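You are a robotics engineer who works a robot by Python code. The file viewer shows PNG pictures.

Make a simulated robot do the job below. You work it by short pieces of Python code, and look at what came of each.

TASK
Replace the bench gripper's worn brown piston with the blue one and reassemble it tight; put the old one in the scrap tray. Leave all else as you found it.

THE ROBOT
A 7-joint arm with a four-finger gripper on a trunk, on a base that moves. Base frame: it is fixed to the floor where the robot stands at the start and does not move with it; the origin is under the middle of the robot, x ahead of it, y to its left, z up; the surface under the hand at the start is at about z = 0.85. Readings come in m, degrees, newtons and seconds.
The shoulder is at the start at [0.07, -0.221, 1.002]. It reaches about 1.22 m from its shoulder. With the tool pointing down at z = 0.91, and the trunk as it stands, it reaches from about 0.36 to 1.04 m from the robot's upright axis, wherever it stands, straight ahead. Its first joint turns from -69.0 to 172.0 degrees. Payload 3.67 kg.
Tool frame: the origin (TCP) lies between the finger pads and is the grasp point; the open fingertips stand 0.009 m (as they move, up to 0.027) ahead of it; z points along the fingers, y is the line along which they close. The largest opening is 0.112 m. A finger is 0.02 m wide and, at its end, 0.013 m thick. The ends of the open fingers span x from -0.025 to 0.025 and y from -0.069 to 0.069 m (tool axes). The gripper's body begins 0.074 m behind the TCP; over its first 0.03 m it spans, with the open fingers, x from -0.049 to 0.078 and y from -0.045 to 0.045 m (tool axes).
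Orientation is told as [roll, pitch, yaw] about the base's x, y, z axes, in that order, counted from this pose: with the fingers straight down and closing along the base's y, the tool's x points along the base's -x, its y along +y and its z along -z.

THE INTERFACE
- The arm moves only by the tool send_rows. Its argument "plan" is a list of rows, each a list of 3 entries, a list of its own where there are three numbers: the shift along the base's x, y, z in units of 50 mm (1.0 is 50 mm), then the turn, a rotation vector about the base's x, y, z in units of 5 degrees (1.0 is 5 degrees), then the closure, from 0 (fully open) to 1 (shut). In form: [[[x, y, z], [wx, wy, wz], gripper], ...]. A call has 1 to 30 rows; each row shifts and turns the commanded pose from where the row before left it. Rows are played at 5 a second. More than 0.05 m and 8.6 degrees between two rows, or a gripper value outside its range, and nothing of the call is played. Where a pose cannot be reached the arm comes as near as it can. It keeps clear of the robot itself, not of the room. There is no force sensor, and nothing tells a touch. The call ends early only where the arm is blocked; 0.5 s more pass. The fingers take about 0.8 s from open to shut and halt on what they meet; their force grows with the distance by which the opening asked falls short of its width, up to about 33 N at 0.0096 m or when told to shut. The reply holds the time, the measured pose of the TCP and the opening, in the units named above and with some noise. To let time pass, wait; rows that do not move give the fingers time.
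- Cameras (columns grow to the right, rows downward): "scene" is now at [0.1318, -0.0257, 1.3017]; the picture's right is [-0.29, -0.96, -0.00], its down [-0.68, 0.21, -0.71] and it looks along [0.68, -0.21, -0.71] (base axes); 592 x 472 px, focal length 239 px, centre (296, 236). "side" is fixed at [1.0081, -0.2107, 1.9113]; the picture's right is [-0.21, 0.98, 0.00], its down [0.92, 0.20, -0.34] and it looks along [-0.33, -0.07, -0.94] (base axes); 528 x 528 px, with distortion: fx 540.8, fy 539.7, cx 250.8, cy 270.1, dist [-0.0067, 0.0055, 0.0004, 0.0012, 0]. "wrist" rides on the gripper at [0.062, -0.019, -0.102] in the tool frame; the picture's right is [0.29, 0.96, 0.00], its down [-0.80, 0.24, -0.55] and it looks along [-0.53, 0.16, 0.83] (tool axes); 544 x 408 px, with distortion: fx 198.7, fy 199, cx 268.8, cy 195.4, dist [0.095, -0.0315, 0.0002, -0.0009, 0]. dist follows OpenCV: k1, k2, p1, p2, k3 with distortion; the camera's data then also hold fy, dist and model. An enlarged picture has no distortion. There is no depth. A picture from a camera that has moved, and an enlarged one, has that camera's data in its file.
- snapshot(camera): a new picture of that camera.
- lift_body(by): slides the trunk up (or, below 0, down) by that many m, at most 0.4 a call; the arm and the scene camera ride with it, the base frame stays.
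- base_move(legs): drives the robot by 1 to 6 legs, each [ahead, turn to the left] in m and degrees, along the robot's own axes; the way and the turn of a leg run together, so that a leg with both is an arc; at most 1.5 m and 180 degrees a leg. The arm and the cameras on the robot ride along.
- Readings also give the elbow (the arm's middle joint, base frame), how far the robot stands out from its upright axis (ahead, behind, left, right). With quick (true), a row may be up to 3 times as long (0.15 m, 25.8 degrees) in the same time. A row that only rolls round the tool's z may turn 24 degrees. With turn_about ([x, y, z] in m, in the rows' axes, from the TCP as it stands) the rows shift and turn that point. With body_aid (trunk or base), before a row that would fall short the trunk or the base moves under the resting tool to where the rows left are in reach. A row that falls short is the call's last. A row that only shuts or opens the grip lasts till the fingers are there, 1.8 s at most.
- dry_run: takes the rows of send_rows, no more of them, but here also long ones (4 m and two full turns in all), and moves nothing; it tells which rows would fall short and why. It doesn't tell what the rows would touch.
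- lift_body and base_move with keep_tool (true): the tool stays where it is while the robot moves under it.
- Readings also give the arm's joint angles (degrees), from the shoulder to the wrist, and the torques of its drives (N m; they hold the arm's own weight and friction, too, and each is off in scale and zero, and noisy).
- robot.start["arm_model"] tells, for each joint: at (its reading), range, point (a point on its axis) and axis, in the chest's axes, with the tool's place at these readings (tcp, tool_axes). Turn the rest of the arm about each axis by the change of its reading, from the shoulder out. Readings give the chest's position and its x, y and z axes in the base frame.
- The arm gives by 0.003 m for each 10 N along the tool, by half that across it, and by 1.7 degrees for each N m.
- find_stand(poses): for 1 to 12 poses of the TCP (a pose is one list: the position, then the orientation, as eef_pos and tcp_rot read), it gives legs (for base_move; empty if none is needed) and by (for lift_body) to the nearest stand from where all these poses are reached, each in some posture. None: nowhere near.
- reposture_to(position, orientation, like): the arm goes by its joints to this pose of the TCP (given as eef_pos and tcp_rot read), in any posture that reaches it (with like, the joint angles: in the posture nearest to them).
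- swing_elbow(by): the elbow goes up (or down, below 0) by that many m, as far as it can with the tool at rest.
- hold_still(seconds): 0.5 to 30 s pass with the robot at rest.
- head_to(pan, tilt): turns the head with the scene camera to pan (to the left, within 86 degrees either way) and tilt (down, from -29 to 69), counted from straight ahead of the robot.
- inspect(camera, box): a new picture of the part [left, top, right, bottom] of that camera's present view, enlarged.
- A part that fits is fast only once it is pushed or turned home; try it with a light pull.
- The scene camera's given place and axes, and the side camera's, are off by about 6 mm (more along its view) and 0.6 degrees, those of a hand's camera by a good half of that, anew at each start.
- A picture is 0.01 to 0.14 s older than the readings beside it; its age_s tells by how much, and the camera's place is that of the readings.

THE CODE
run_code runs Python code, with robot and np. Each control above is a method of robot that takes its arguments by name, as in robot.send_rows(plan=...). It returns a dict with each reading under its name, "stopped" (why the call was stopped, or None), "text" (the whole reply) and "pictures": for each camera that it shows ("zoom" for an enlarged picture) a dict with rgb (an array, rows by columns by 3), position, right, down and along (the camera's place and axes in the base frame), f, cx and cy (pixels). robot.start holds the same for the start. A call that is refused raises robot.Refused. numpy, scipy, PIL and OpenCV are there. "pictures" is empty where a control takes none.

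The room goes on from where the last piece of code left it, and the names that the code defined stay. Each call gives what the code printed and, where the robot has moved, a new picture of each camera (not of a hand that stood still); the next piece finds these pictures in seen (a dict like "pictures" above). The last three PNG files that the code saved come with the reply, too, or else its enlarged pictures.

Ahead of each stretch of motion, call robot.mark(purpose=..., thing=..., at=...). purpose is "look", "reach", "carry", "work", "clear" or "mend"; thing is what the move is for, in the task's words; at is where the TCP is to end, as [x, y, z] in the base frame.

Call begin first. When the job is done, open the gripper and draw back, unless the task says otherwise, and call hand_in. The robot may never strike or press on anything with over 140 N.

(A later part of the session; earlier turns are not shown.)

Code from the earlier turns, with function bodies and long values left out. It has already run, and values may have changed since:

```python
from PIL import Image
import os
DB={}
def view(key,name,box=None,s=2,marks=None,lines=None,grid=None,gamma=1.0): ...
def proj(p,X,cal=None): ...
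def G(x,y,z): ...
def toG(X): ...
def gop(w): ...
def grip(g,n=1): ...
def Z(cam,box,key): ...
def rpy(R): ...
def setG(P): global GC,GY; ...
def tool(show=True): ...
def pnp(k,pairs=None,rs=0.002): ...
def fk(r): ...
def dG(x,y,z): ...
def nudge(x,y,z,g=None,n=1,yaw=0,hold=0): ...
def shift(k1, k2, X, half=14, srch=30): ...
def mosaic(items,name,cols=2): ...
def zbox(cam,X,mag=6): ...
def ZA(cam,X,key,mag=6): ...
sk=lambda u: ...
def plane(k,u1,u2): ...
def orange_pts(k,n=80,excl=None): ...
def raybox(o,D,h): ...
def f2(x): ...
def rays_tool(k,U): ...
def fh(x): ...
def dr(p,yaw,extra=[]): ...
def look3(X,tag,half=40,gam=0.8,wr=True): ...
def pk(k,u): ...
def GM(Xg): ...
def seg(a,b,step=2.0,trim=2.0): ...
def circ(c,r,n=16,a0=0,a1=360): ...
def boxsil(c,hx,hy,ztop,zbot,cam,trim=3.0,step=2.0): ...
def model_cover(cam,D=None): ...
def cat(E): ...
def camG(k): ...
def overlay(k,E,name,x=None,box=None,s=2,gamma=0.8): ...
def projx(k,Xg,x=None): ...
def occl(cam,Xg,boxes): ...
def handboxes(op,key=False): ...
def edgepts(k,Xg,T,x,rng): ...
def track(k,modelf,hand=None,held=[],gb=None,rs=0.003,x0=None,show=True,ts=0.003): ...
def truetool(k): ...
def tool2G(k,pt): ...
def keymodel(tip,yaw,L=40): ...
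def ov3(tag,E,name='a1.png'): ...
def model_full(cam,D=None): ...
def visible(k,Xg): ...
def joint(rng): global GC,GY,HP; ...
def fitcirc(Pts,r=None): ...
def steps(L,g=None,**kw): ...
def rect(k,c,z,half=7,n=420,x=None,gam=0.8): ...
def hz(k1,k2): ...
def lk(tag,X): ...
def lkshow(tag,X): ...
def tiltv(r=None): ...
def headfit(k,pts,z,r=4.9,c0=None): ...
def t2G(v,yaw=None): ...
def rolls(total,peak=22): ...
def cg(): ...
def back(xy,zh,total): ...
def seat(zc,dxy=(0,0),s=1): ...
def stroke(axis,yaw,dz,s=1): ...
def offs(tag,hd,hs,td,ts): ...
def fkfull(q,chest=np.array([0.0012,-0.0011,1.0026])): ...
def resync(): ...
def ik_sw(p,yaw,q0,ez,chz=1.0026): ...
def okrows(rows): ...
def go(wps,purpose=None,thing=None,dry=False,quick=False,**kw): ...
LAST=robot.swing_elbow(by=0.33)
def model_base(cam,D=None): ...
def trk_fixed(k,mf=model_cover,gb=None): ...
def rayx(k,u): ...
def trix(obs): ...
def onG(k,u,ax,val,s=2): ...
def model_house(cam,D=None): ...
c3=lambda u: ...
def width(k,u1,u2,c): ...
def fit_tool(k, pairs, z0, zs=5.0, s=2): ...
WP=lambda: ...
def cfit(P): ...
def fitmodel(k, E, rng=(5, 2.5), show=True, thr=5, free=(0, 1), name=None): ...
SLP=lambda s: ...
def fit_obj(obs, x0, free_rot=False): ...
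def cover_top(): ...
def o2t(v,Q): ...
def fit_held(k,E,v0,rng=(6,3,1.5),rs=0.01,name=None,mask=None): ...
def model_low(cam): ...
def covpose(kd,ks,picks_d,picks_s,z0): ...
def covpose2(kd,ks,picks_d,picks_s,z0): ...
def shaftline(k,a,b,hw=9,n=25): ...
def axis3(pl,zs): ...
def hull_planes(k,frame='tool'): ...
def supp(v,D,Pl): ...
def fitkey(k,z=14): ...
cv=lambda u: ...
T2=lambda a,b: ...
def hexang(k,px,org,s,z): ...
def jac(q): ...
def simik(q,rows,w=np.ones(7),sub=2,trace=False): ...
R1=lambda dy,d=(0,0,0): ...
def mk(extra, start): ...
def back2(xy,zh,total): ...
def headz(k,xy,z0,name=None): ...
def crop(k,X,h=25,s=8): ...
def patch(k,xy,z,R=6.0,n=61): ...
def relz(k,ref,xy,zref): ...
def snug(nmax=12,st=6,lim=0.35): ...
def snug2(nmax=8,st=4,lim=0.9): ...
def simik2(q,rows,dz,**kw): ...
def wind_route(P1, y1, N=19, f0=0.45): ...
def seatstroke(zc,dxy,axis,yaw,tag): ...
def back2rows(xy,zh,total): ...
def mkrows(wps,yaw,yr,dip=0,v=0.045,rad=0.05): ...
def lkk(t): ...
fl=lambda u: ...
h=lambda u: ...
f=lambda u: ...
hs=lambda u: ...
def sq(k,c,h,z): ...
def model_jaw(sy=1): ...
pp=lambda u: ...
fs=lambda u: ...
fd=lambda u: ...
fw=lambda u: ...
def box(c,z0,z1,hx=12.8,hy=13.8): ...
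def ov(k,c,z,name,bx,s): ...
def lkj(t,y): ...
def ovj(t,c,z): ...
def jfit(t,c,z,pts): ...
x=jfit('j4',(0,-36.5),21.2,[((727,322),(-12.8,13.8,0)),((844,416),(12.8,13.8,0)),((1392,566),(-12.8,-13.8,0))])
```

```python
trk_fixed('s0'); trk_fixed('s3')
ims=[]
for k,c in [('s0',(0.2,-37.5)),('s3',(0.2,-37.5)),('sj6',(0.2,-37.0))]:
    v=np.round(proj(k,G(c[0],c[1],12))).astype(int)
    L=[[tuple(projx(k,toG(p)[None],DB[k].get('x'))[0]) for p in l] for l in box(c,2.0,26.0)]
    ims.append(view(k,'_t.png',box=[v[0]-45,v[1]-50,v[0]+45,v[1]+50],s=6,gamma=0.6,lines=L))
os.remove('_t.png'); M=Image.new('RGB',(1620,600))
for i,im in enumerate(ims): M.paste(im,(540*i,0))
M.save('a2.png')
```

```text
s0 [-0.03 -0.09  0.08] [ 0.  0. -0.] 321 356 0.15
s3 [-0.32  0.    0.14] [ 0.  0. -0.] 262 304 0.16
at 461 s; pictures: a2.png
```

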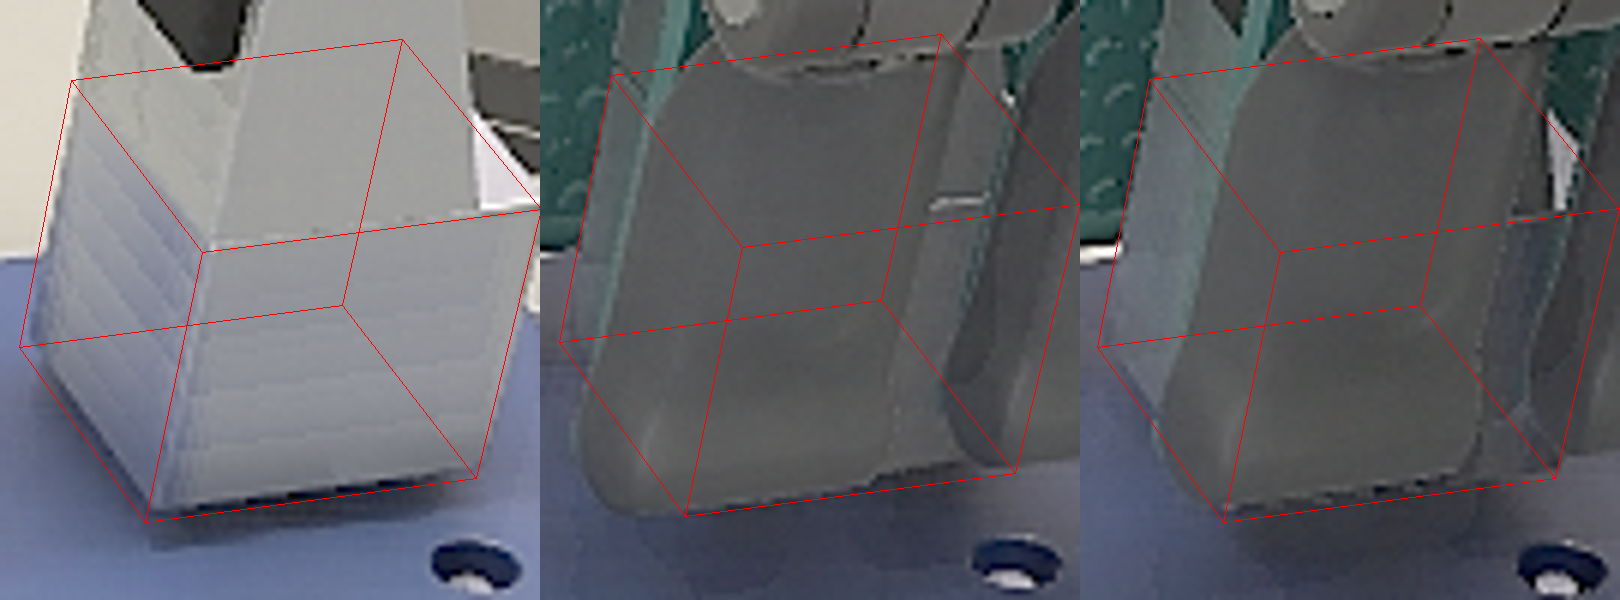

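```python
robot.mark(purpose='work',thing='right jaw',at=[float(v) for v in G(0.6,-37.1,38.5)])
steps([(0,0,3,0),(0,0,3.5,0),(0,0,2.5,0)])
lkj('j7',-37)
def cmpj(keys,c):
    ims=[]
    for k in keys:
        v=np.round(proj(k,G(c[0],c[1],12))).astype(int)
        L=[[tuple(projx(k,toG(p)[None],DB[k].get('x'))[0]) for p in l] for l in box(c,2.0,26.0)]
        ims.append(view(k,'_t.png',box=[v[0]-45,v[1]-50,v[0]+45,v[1]+50],s=6,gamma=0.6,lines=L))
    os.remove('_t.png'); M=Image.new('RGB',(540*len(ims),600))
    for i,im in enumerate(ims): M.paste(im,(540*i,0))
    M.save('a2.png')
cmpj(['s0','sj6','sj7'],(0.2,-37.0))
```

```text
t 461.5 stop None | cmdG [  0.6 -37.1  38.5] yaw -95.1 | measG [  1.6 -39.5  39.3] [-0.1, -0.1, -94.7] open 0.026
   q [162.5, 7.2, -12.7, 112.9, -4.0, -48.4, 83.0] tau [30.77, -10.45, -0.68, -13.63, -0.33, -0.85, -0.04] chest z 1.0026
sj7 [-0.03  0.15 -0.09] [-0.  0.  0.] 233 268 0.18
at 462 s; pictures: scene, wrist, side, a2.png
```

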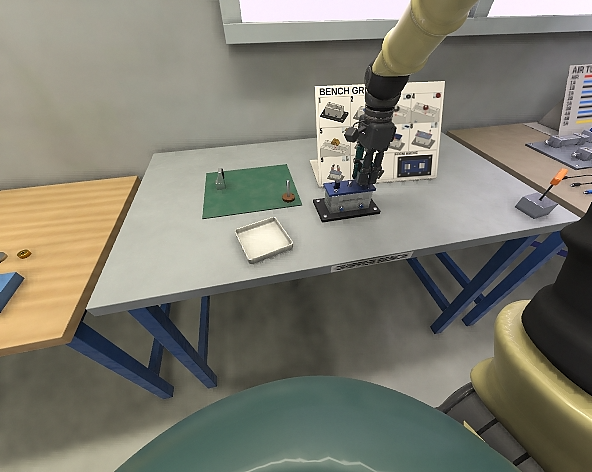

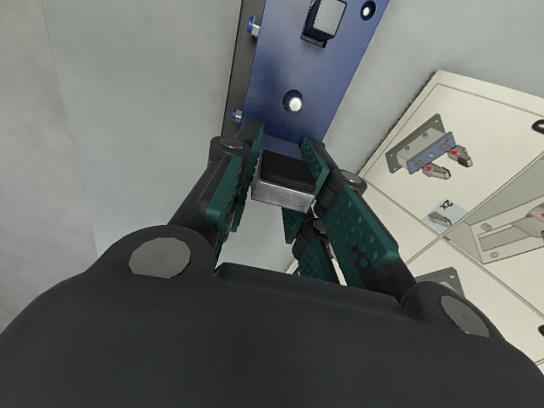

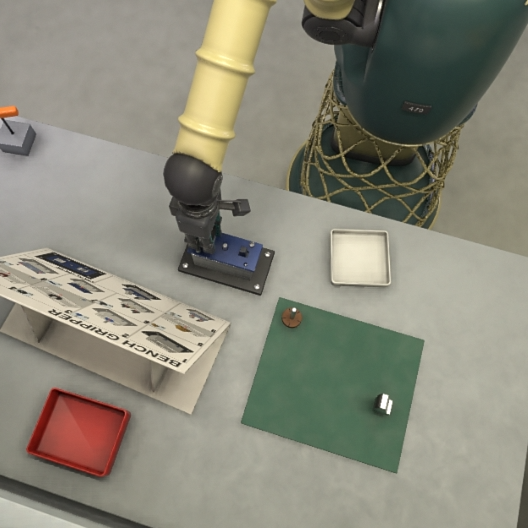

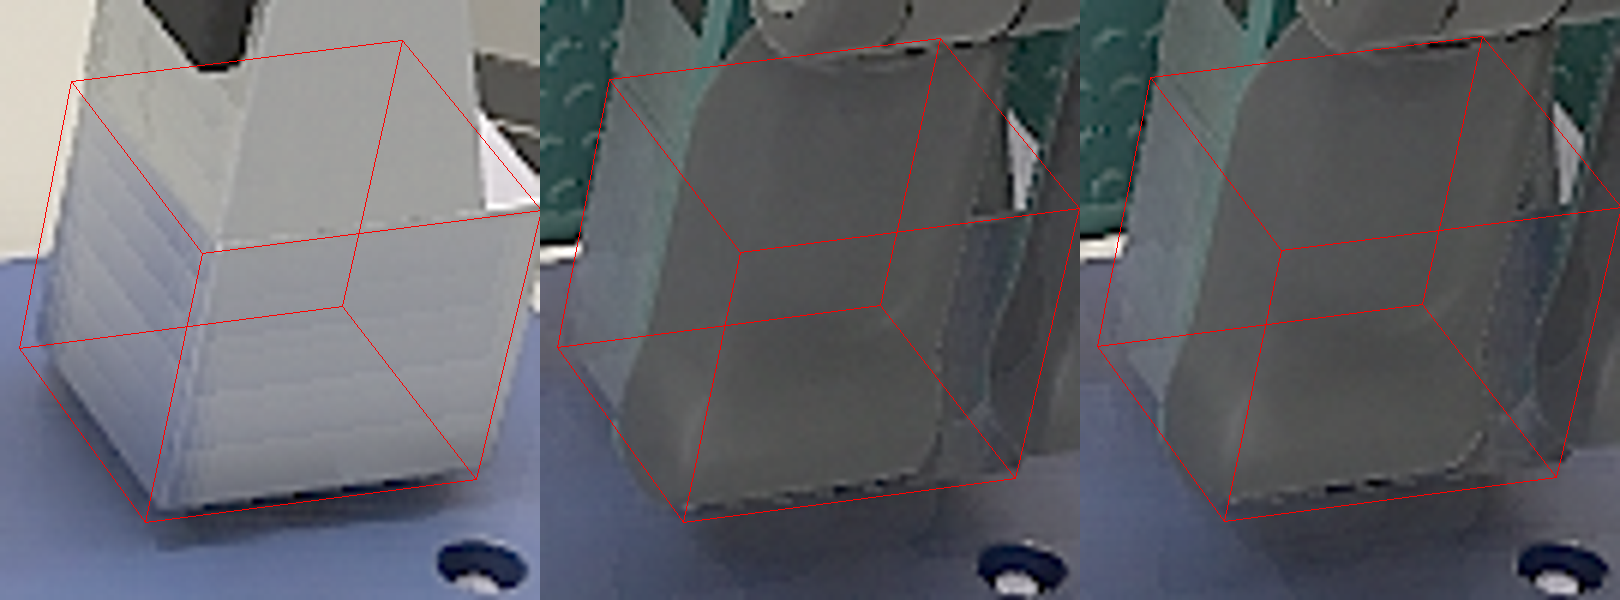

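```python
steps([(0,0,2,0),(0,0,0,0)])
lkj('j8',-37); cmpj(['sj6','sj7','sj8'],(0.2,-37.0))
```

```text
t 462.1 stop None | cmdG [  0.6 -37.1  40.5] yaw -95.1 | measG [  2.2 -37.1  43.6] [-0.2, -0.2, -94.6] open 0.026
   q [162.6, 7.0, -12.7, 112.6, -4.0, -49.1, 83.0] tau [27.7, -9.14, 0.34, -13.2, -0.04, 0.03, -0.08] chest z 1.0032
sj8 [ 0.05 -0.05  0.1 ] [0. 0. 0.] 236 270 0.21
at 462 s; pictures: scene, wrist, side, a2.png
```

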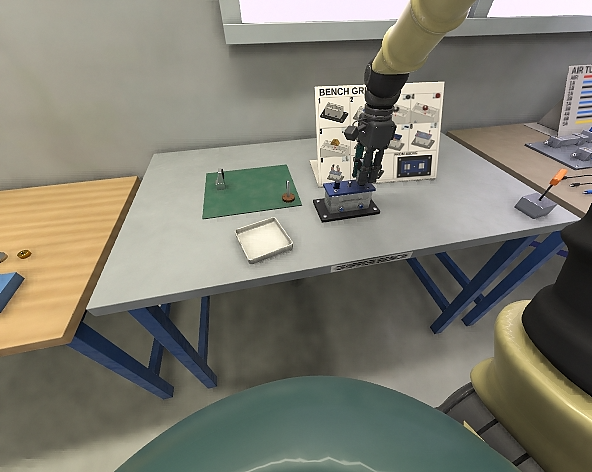

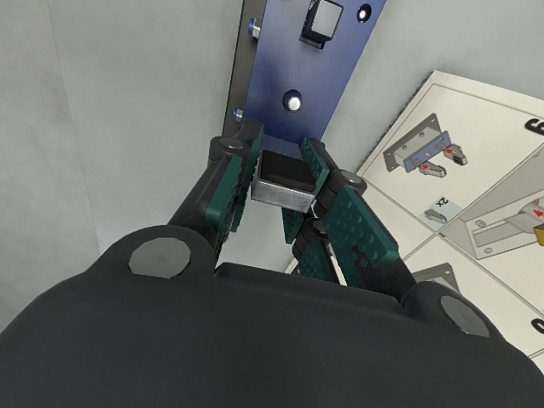

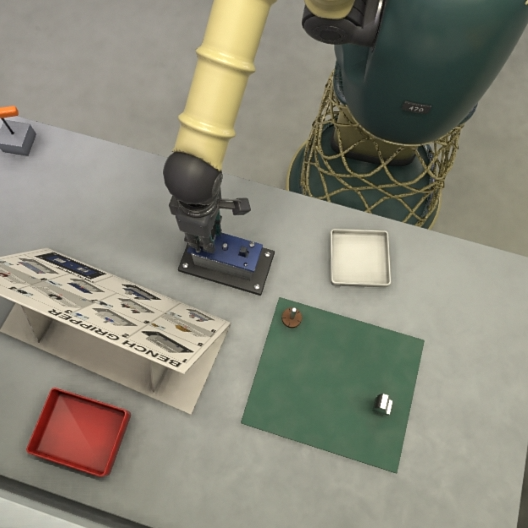

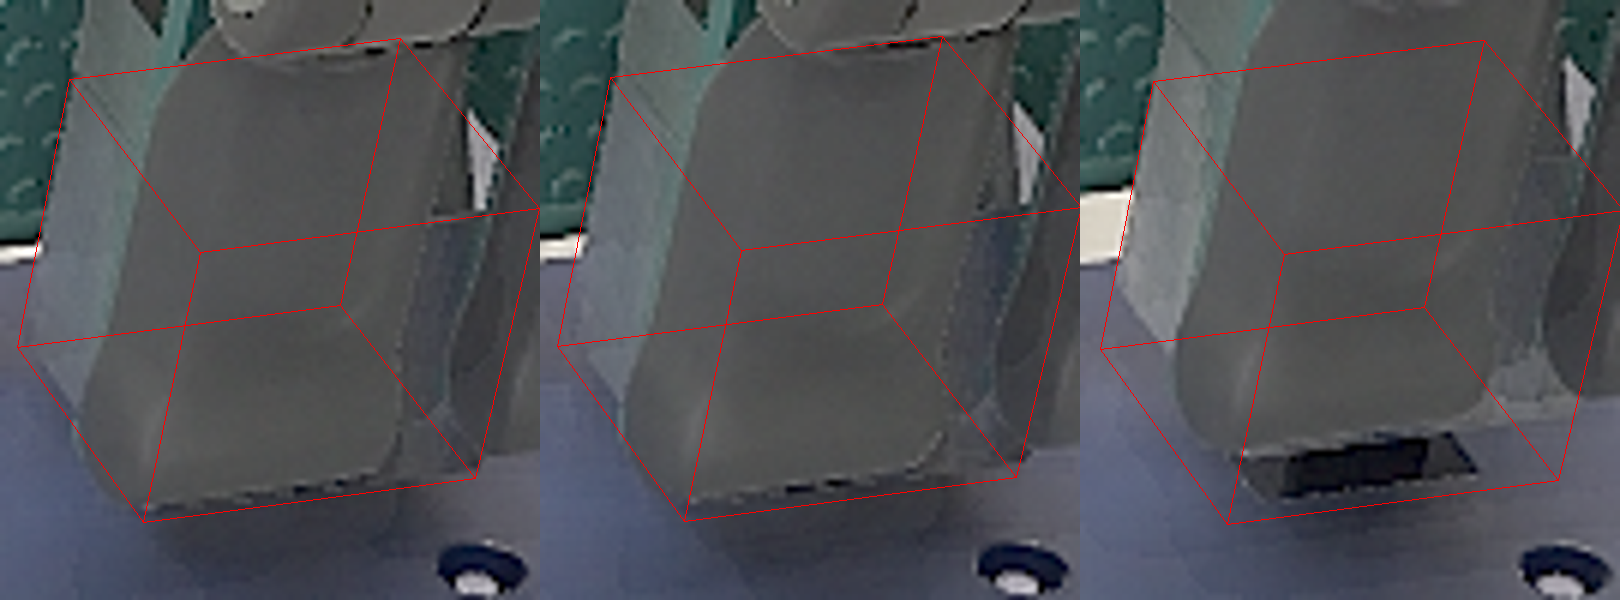

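```python
robot.mark(purpose='mend',thing='right jaw',at=[float(v) for v in G(0.6,-37.1,54)])
steps([(0,0,3.5,0),(0,0,6,0),(0,0,4,0)])
lkj('j9',-37); ovj('j9',(0.0,-36.8),21.2)
```

```text
t 463.0 stop None | cmdG [  0.6 -37.1  54. ] yaw -95.1 | measG [  1.5 -37.8  58.5] [-0.2, -0.2, -94.6] open 0.026
   q [163.5, 6.7, -12.8, 112.0, -3.8, -50.6, 82.8] tau [27.41, -9.41, 0.32, -13.85, 0.02, -0.03, -0.01] chest z 1.003
sj9 [ 0.07 -0.02  0.16] [-0.  0.  0.] 248 270 0.21
at 463 s; pictures: scene, wrist, side, a2.png
```

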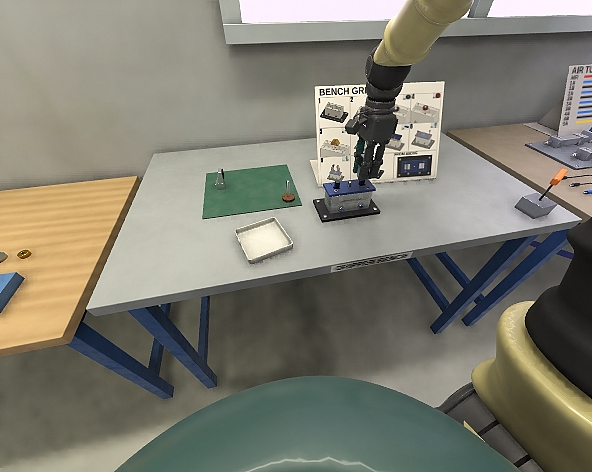

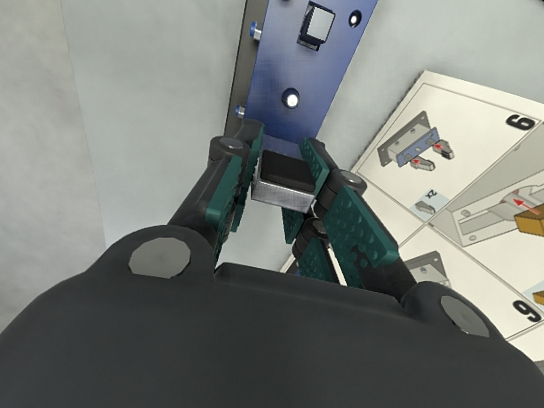

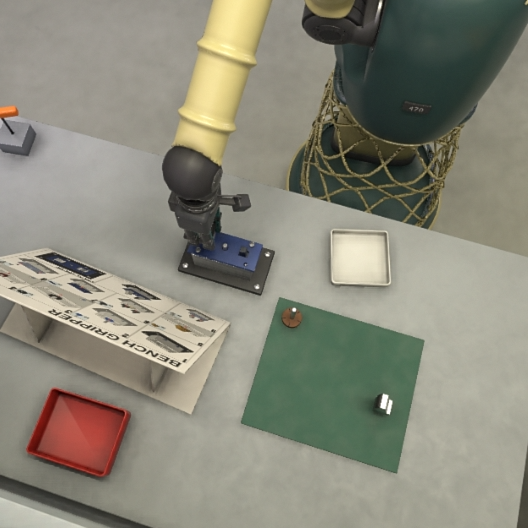

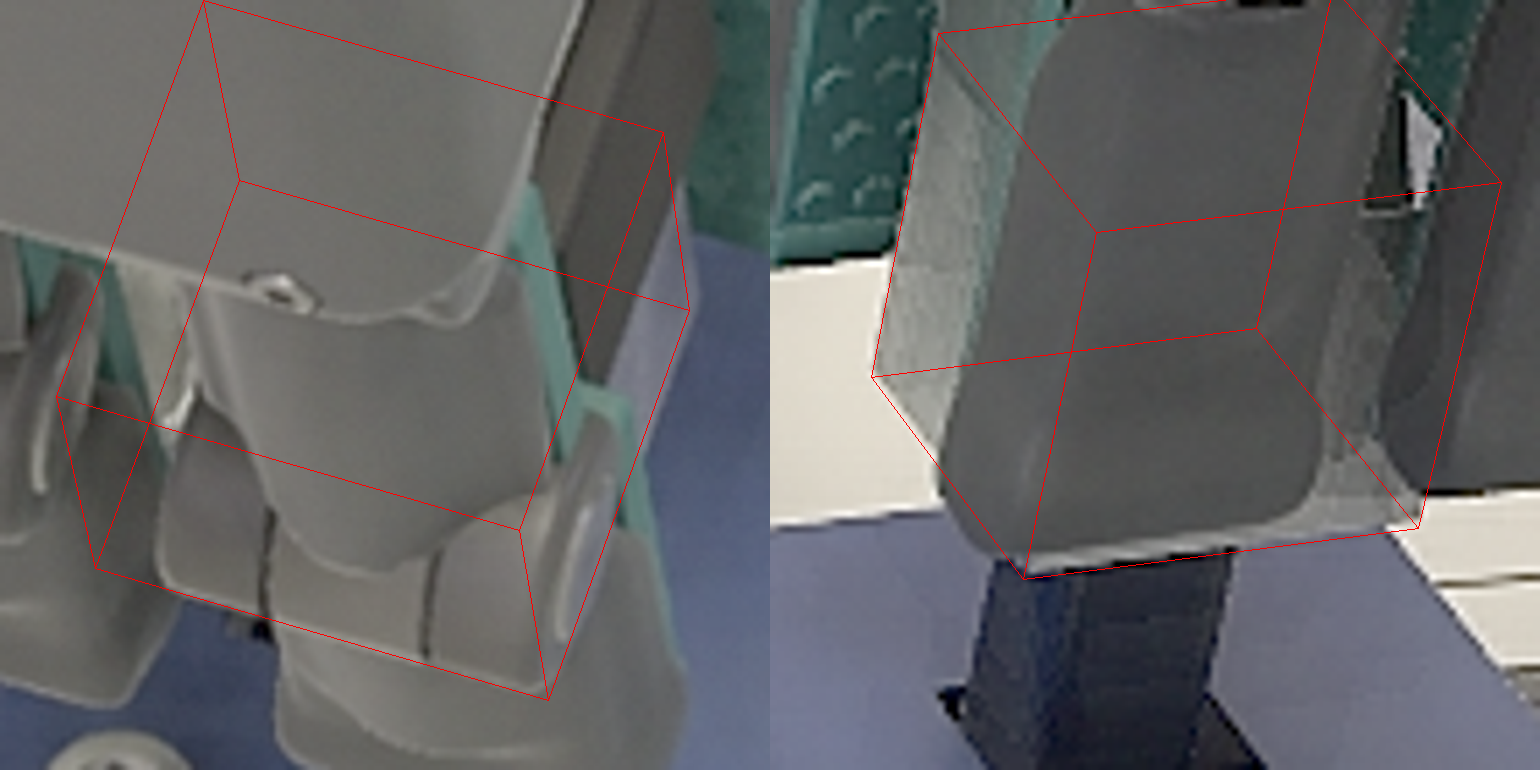

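```python
robot.mark(purpose='work',thing='right jaw',at=[float(v) for v in G(0.7,-37.2,25.5)])
steps([(0.1,-0.1,-2,0),(0,0,-3.5,0),(0,0,-5,0),(0,0,-5,0),(0,0,-5,0),(0,0,-4,0),(0,0,-2.5,0),(0,0,-1.5,0)])
lkj('j10',-37); cmpj(['s0','sj6','sj10'],(0.2,-37.0))
```

```text
t 464.8 stop None | cmdG [  0.7 -37.2  25.5] yaw -95.1 | measG [  2.9 -38.2  38.6] [0.2, -0.1, -94.6] open 0.026
   q [162.1, 6.9, -12.8, 112.9, -3.5, -48.0, 82.6] tau [15.13, -5.03, 0.29, -3.22, 0.27, -0.31, -0.1] chest z 1.0039
sj10 [ 0.04 -0.09  0.24] [0. 0. 0.] 231 270 0.2
at 465 s; pictures: scene, wrist, side, a2.png
```

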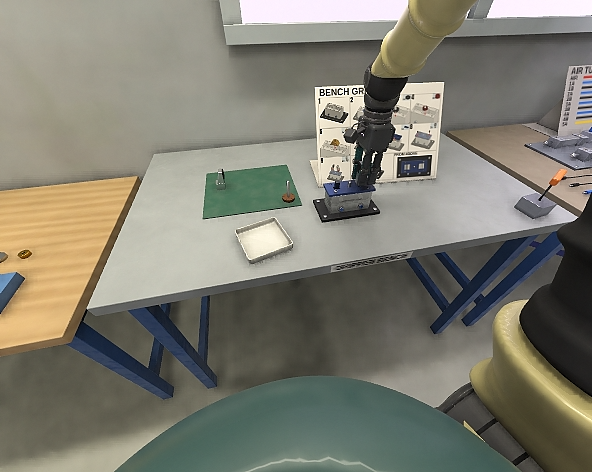

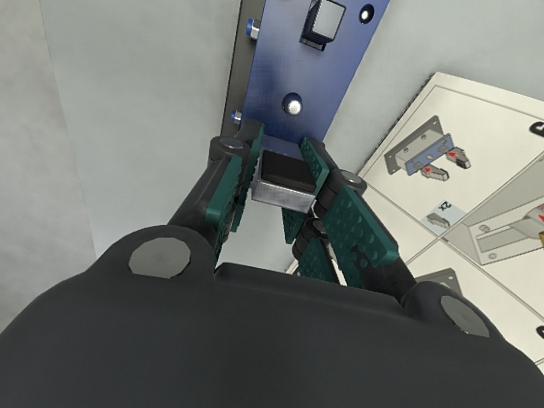

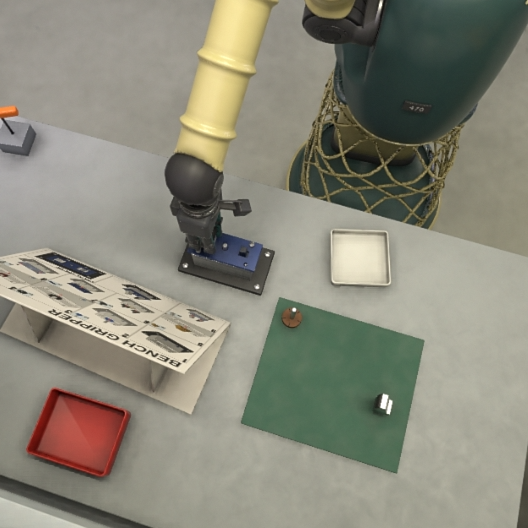

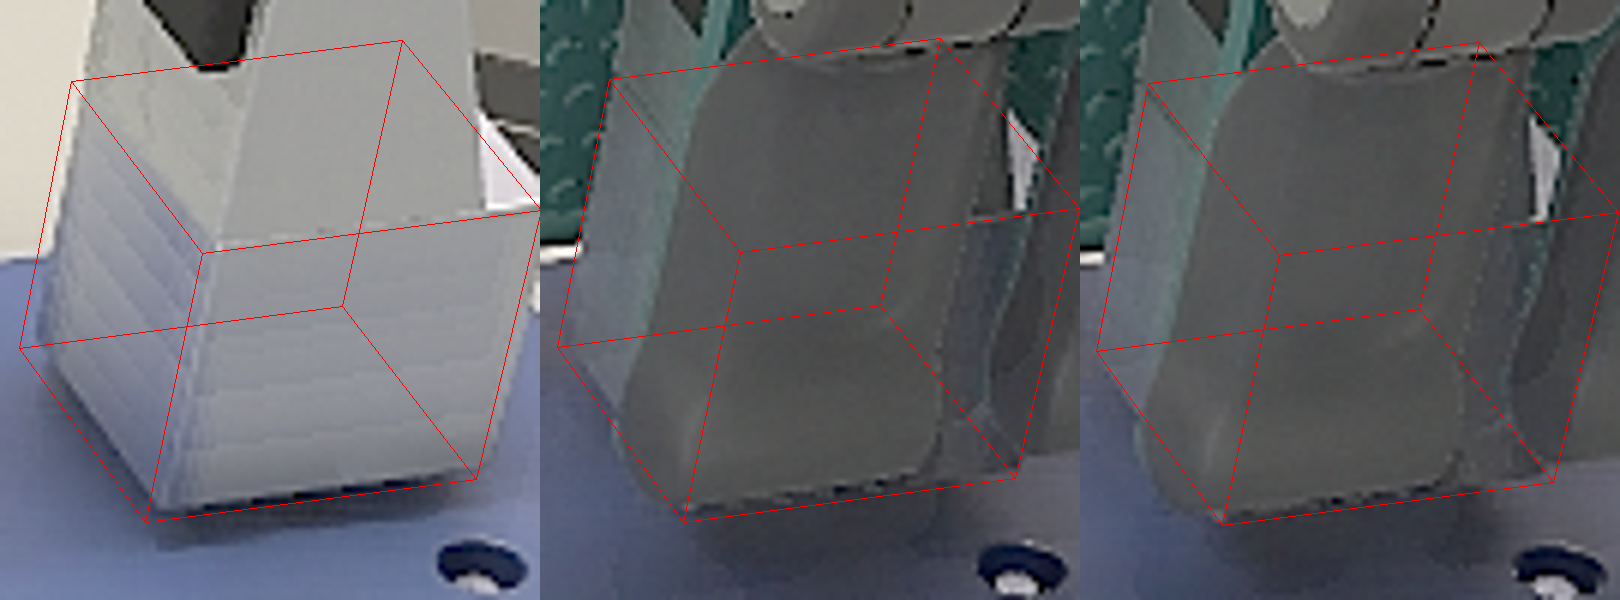

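```python
steps([(0,0,3,0),(0,0,4.5,0),(0,0,3,0),(0,0,1.3,0)])
lkj('j11',-37); cmpj(['sj7','sj10','sj11'],(0.2,-37.0))
```

```text
t 466.1 stop None | cmdG [  0.7 -37.2  37.3] yaw -95.1 | measG [  3. -38.  39.] [-0.3, -0.1, -94.6] open 0.026
   q [162.1, 6.8, -12.9, 112.7, -3.4, -48.6, 82.5] tau [28.61, -8.93, 0.08, -13.59, -0.01, 0.1, -0.04] chest z 1.0016
sj11 [-0.01 -0.05  0.13] [0. 0. 0.] 229 269 0.21
at 466 s; pictures: scene, wrist, side, a2.png
```

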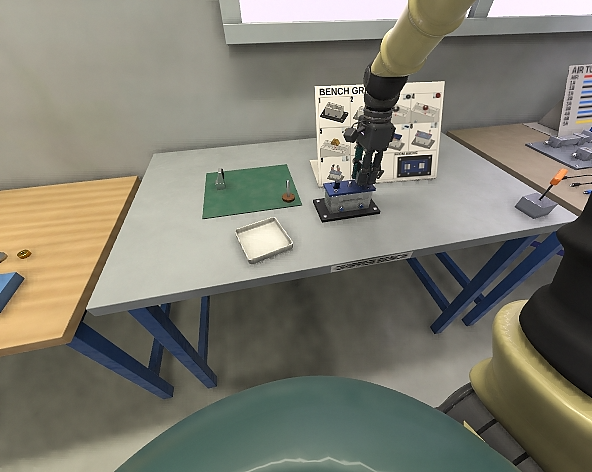

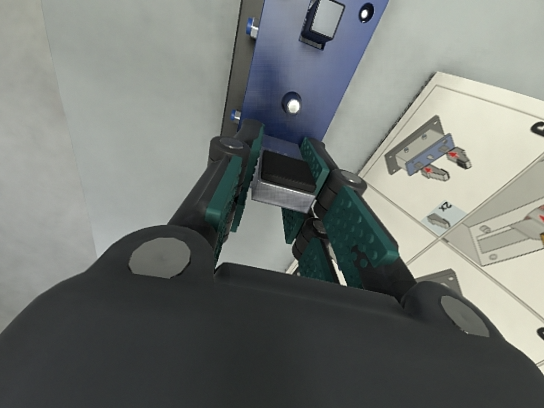

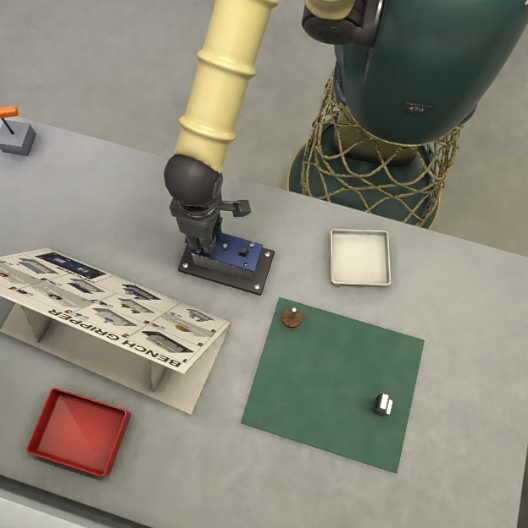

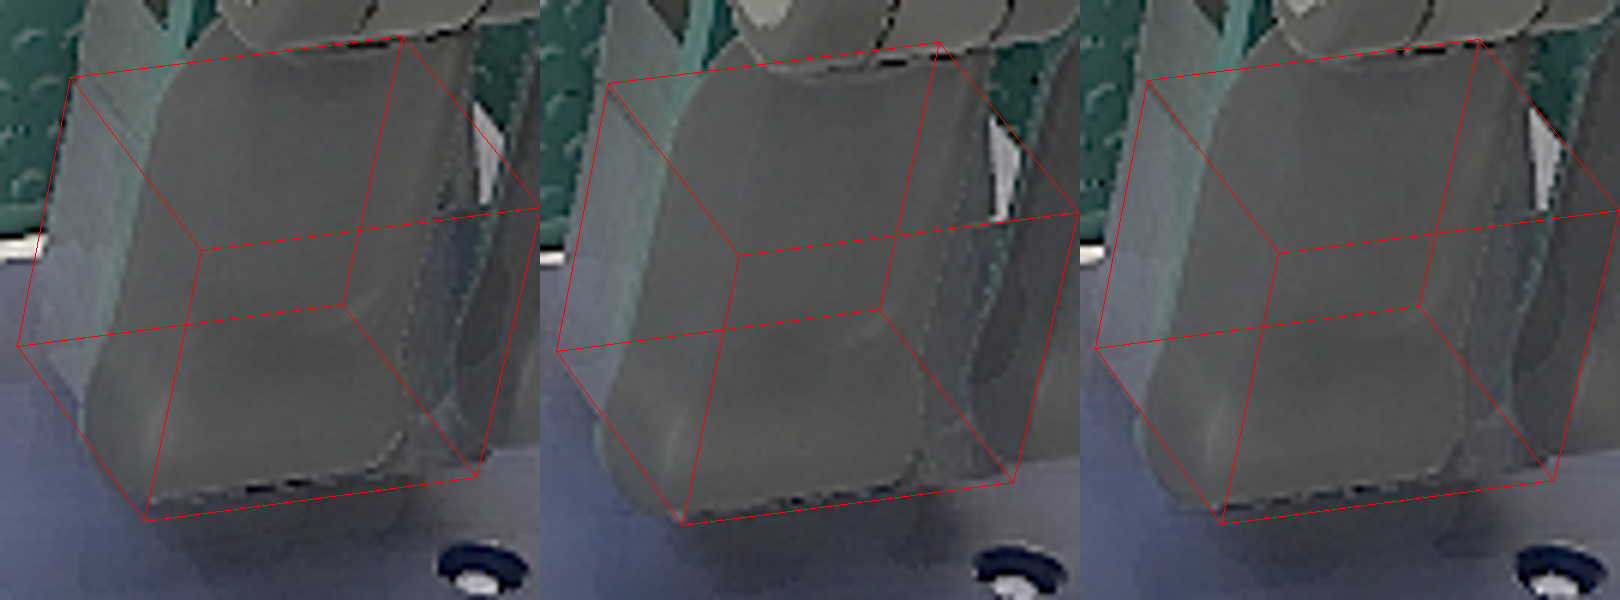

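```python
steps([(0,0,1.3,0),(0,0,0,0)])
lkj('j12',-37); cmpj(['sj7','sj11','sj12'],(0.2,-37.0))
```

```text
t 466.6 stop None | cmdG [  0.7 -37.2  38.6] yaw -95.1 | measG [  2.6 -38.3  39.5] [0.0, -0.2, -94.7] open 0.026
   q [162.3, 6.7, -12.9, 112.9, -3.4, -48.4, 82.5] tau [31.31, -9.62, 0.1, -14.08, -0.04, -0.34, -0.05] chest z 1.0018
sj12 [ 0.04 -0.09  0.18] [0. 0. 0.] 236 269 0.17
at 467 s; pictures: scene, wrist, side, a2.png
```

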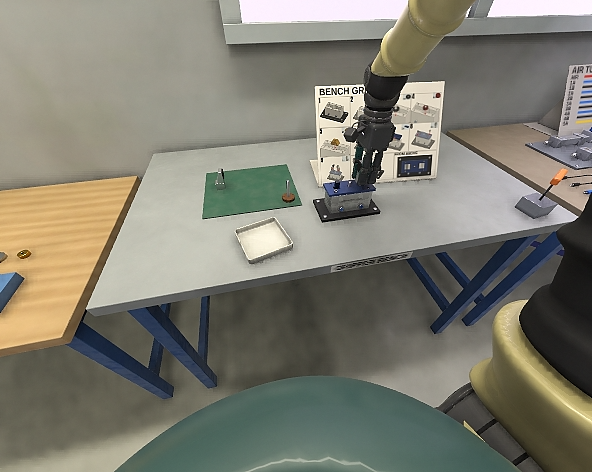

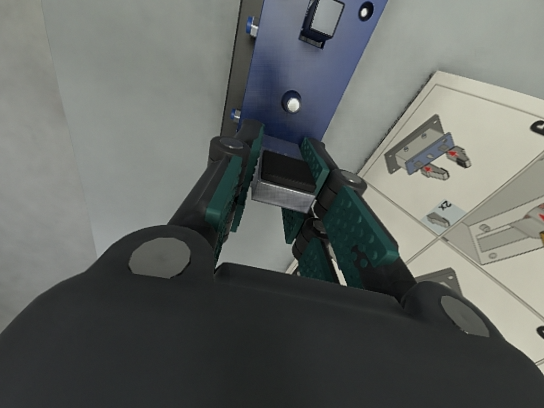

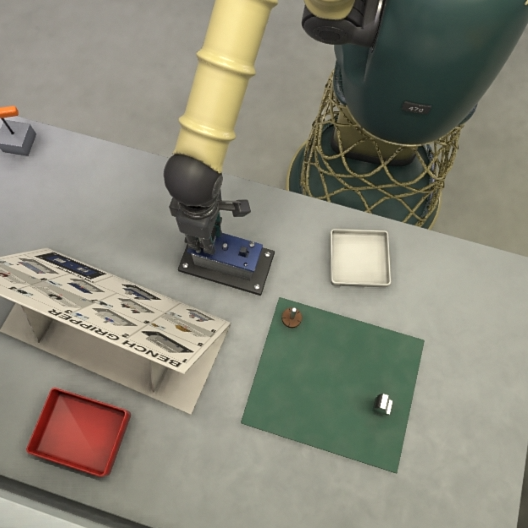

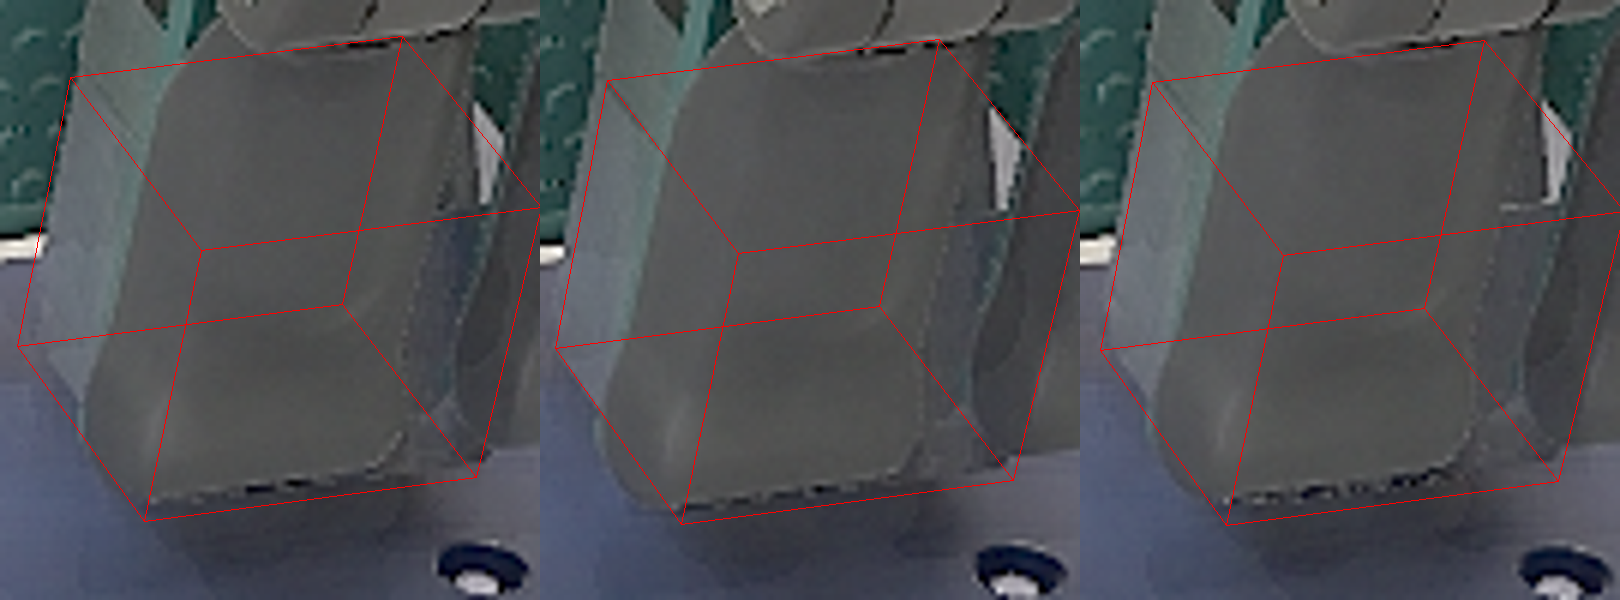

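```python
robot.mark(purpose='clear',thing='right jaw',at=[float(v) for v in G(0.7,-37.2,35.5)])
steps([(0,0,-3.1,0)]); grip(gop(46))
go([G(0.7,-37.2,112),G(110,200,110),G(192.2,372,60),G(192.2,372,-43)],'reach','left jaw',v=0.045,rad=0.05)
tool()
Z('wrist',[190,100,370,235],'wl1'); view('wl1','a1.png',s=2.4,gamma=0.8)
```

```text
t 467.1 stop None | cmdG [  0.7 -37.2  35.5] yaw -95.1 | measG [  1.8 -37.9  38.1] [-0.1, -0.2, -94.7] open 0.026
   q [162.1, 6.7, -12.9, 112.9, -3.3, -48.3, 82.5] tau [28.13, -8.49, 0.06, -12.76, 0.13, 0.17, -0.02] chest z 1.0021
t 467.6 stop None | cmdG [  0.7 -37.2  35.5] yaw -95.1 | measG [  1.8 -37.7  36.3] [-0.1, -0.2, -94.7] open 0.0455
   q [162.1, 6.7, -12.9, 112.9, -3.3, -48.2, 82.5] tau [27.57, -9.39, -0.03, -12.96, -0.09, -0.1, -0.02] chest z 1.0019
t 471.5 stop None | cmdG [192.2 372.  -43. ] yaw -95.1 | measG [191.7 370.4 -41.2] [-0.2, -0.2, -94.5] open 0.0455
   q [135.4, -13.4, 9.8, 76.4, 2.8, -57.8, 109.5] tau [44.41, 11.37, -1.61, -14.43, -0.08, 0.05, -0.06] chest z 1.0025
   tool G [188.2  369.78 -41.02] rpy [ -0.28  -0.17 -94.56]  minus cmd [-4.   -2.22  1.98]
at 471 s; pictures: scene, wrist, side, a1.png
```

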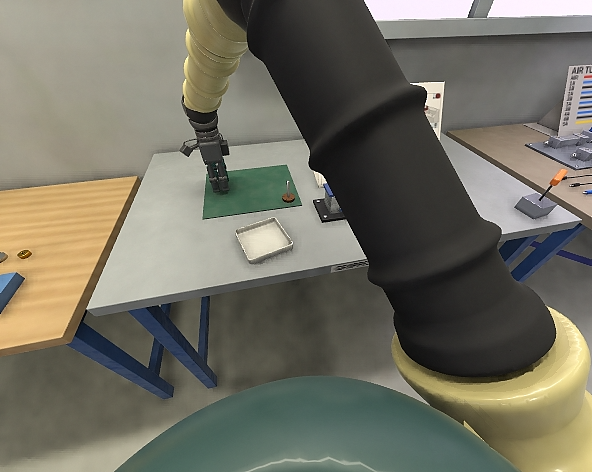

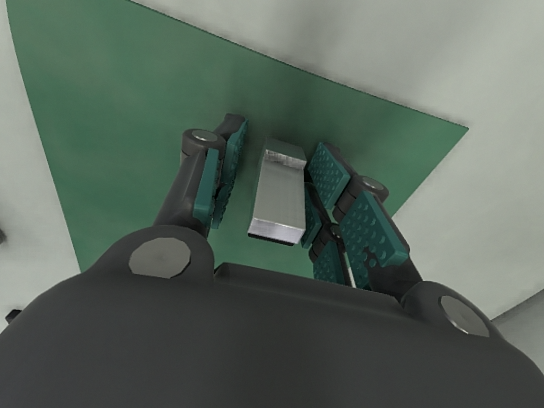

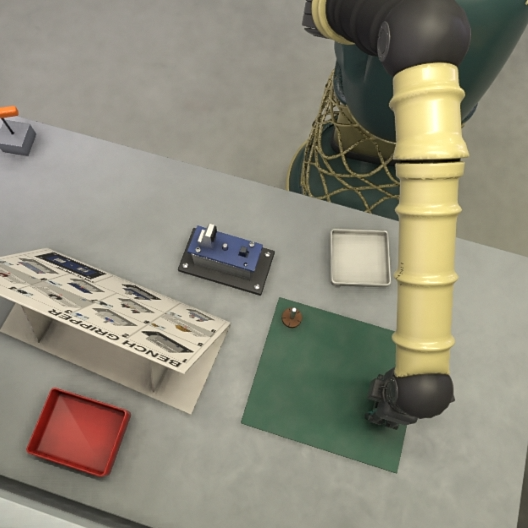

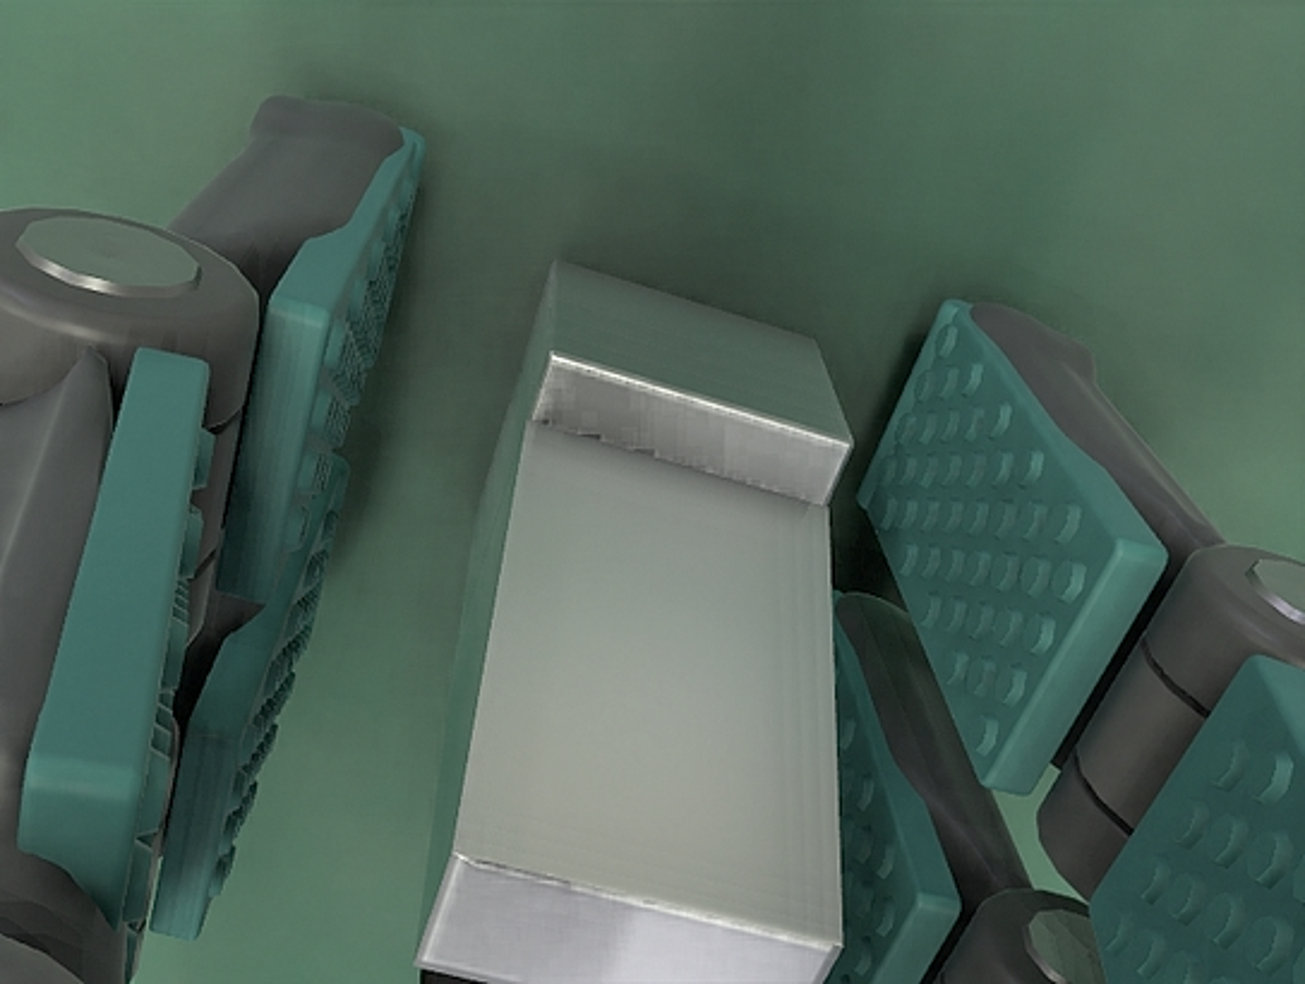

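```python
v=fit_tool('wl1',[((557,260),(-12.8,13.8,0)),((816,338),(12.8,13.8,0)),((551,352),(-12.8,13.8,24)),((854,443),(12.8,13.8,24)),((454,850),(-12.7,-4,64)),((843,946),(12.7,-4,64)),((417,963),(-12.7,-13.8,64))],34,zs=3,s=2.4)
robot.mark(purpose='reach',thing='left jaw',at=[float(a) for a in G(192.2+v[1],372,-43)])
if abs(v[1])<5 and abs(v[0])<6:
    steps([(v[1],0,0,0)],g=gop(36)); grip(1.0)
    if 0.024<LAST['opening']<0.028:
        p=cg()
        go([G(p[0],p[1],30),G(60,150,86),G(0.6,38.5,84),G(0.6,38.5,55.5)],'carry','left jaw',v=0.04,rad=0.035)
        lkj('l2',37); ovj('l2',(0.2,36.7),23); view('wl2','a1.png',s=2.4,gamma=0.8)
```

```text
wl1 origin in tool [ 2.77  2.57 33.07] yaw -1.07 rms 0.79
t 472.3 stop None | cmdG [194.8 372.  -43. ] yaw -95.1 | measG [193.7 370.7 -40.8] [-0.2, -0.2, -94.5] open 0.0357
   q [135.1, -13.4, 9.7, 75.6, 2.8, -58.2, 109.4] tau [44.81, 11.66, -1.27, -14.11, 0.0, 0.04, -0.01] chest z 1.0025
t 472.9 stop None | cmdG [194.8 372.  -43. ] yaw -95.1 | measG [193.8 370.7 -40.9] [-0.2, -0.2, -94.5] open 0.026
   q [135.0, -13.4, 9.7, 75.6, 2.8, -58.2, 109.4] tau [44.15, 11.38, -1.49, -14.29, -0.12, -0.05, -0.03] chest z 1.0025
t 476.3 stop None | cmdG [ 0.6 38.5 55.5] yaw -95.1 | measG [ 0.2 36.2 56.2] [-0.2, -0.2, -94.5] open 0.026
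   q [163.9, 7.4, -3.7, 113.2, -8.1, -50.6, 94.1] tau [28.0, -6.47, 0.91, -13.81, -0.12, 0.09, -0.02] chest z 1.002
sl2 [-0.05 -0.12  0.04] [0. 0. 0.] 258 301 0.26
at 476 s; pictures: scene, wrist, side, a2.png, a1.png
```

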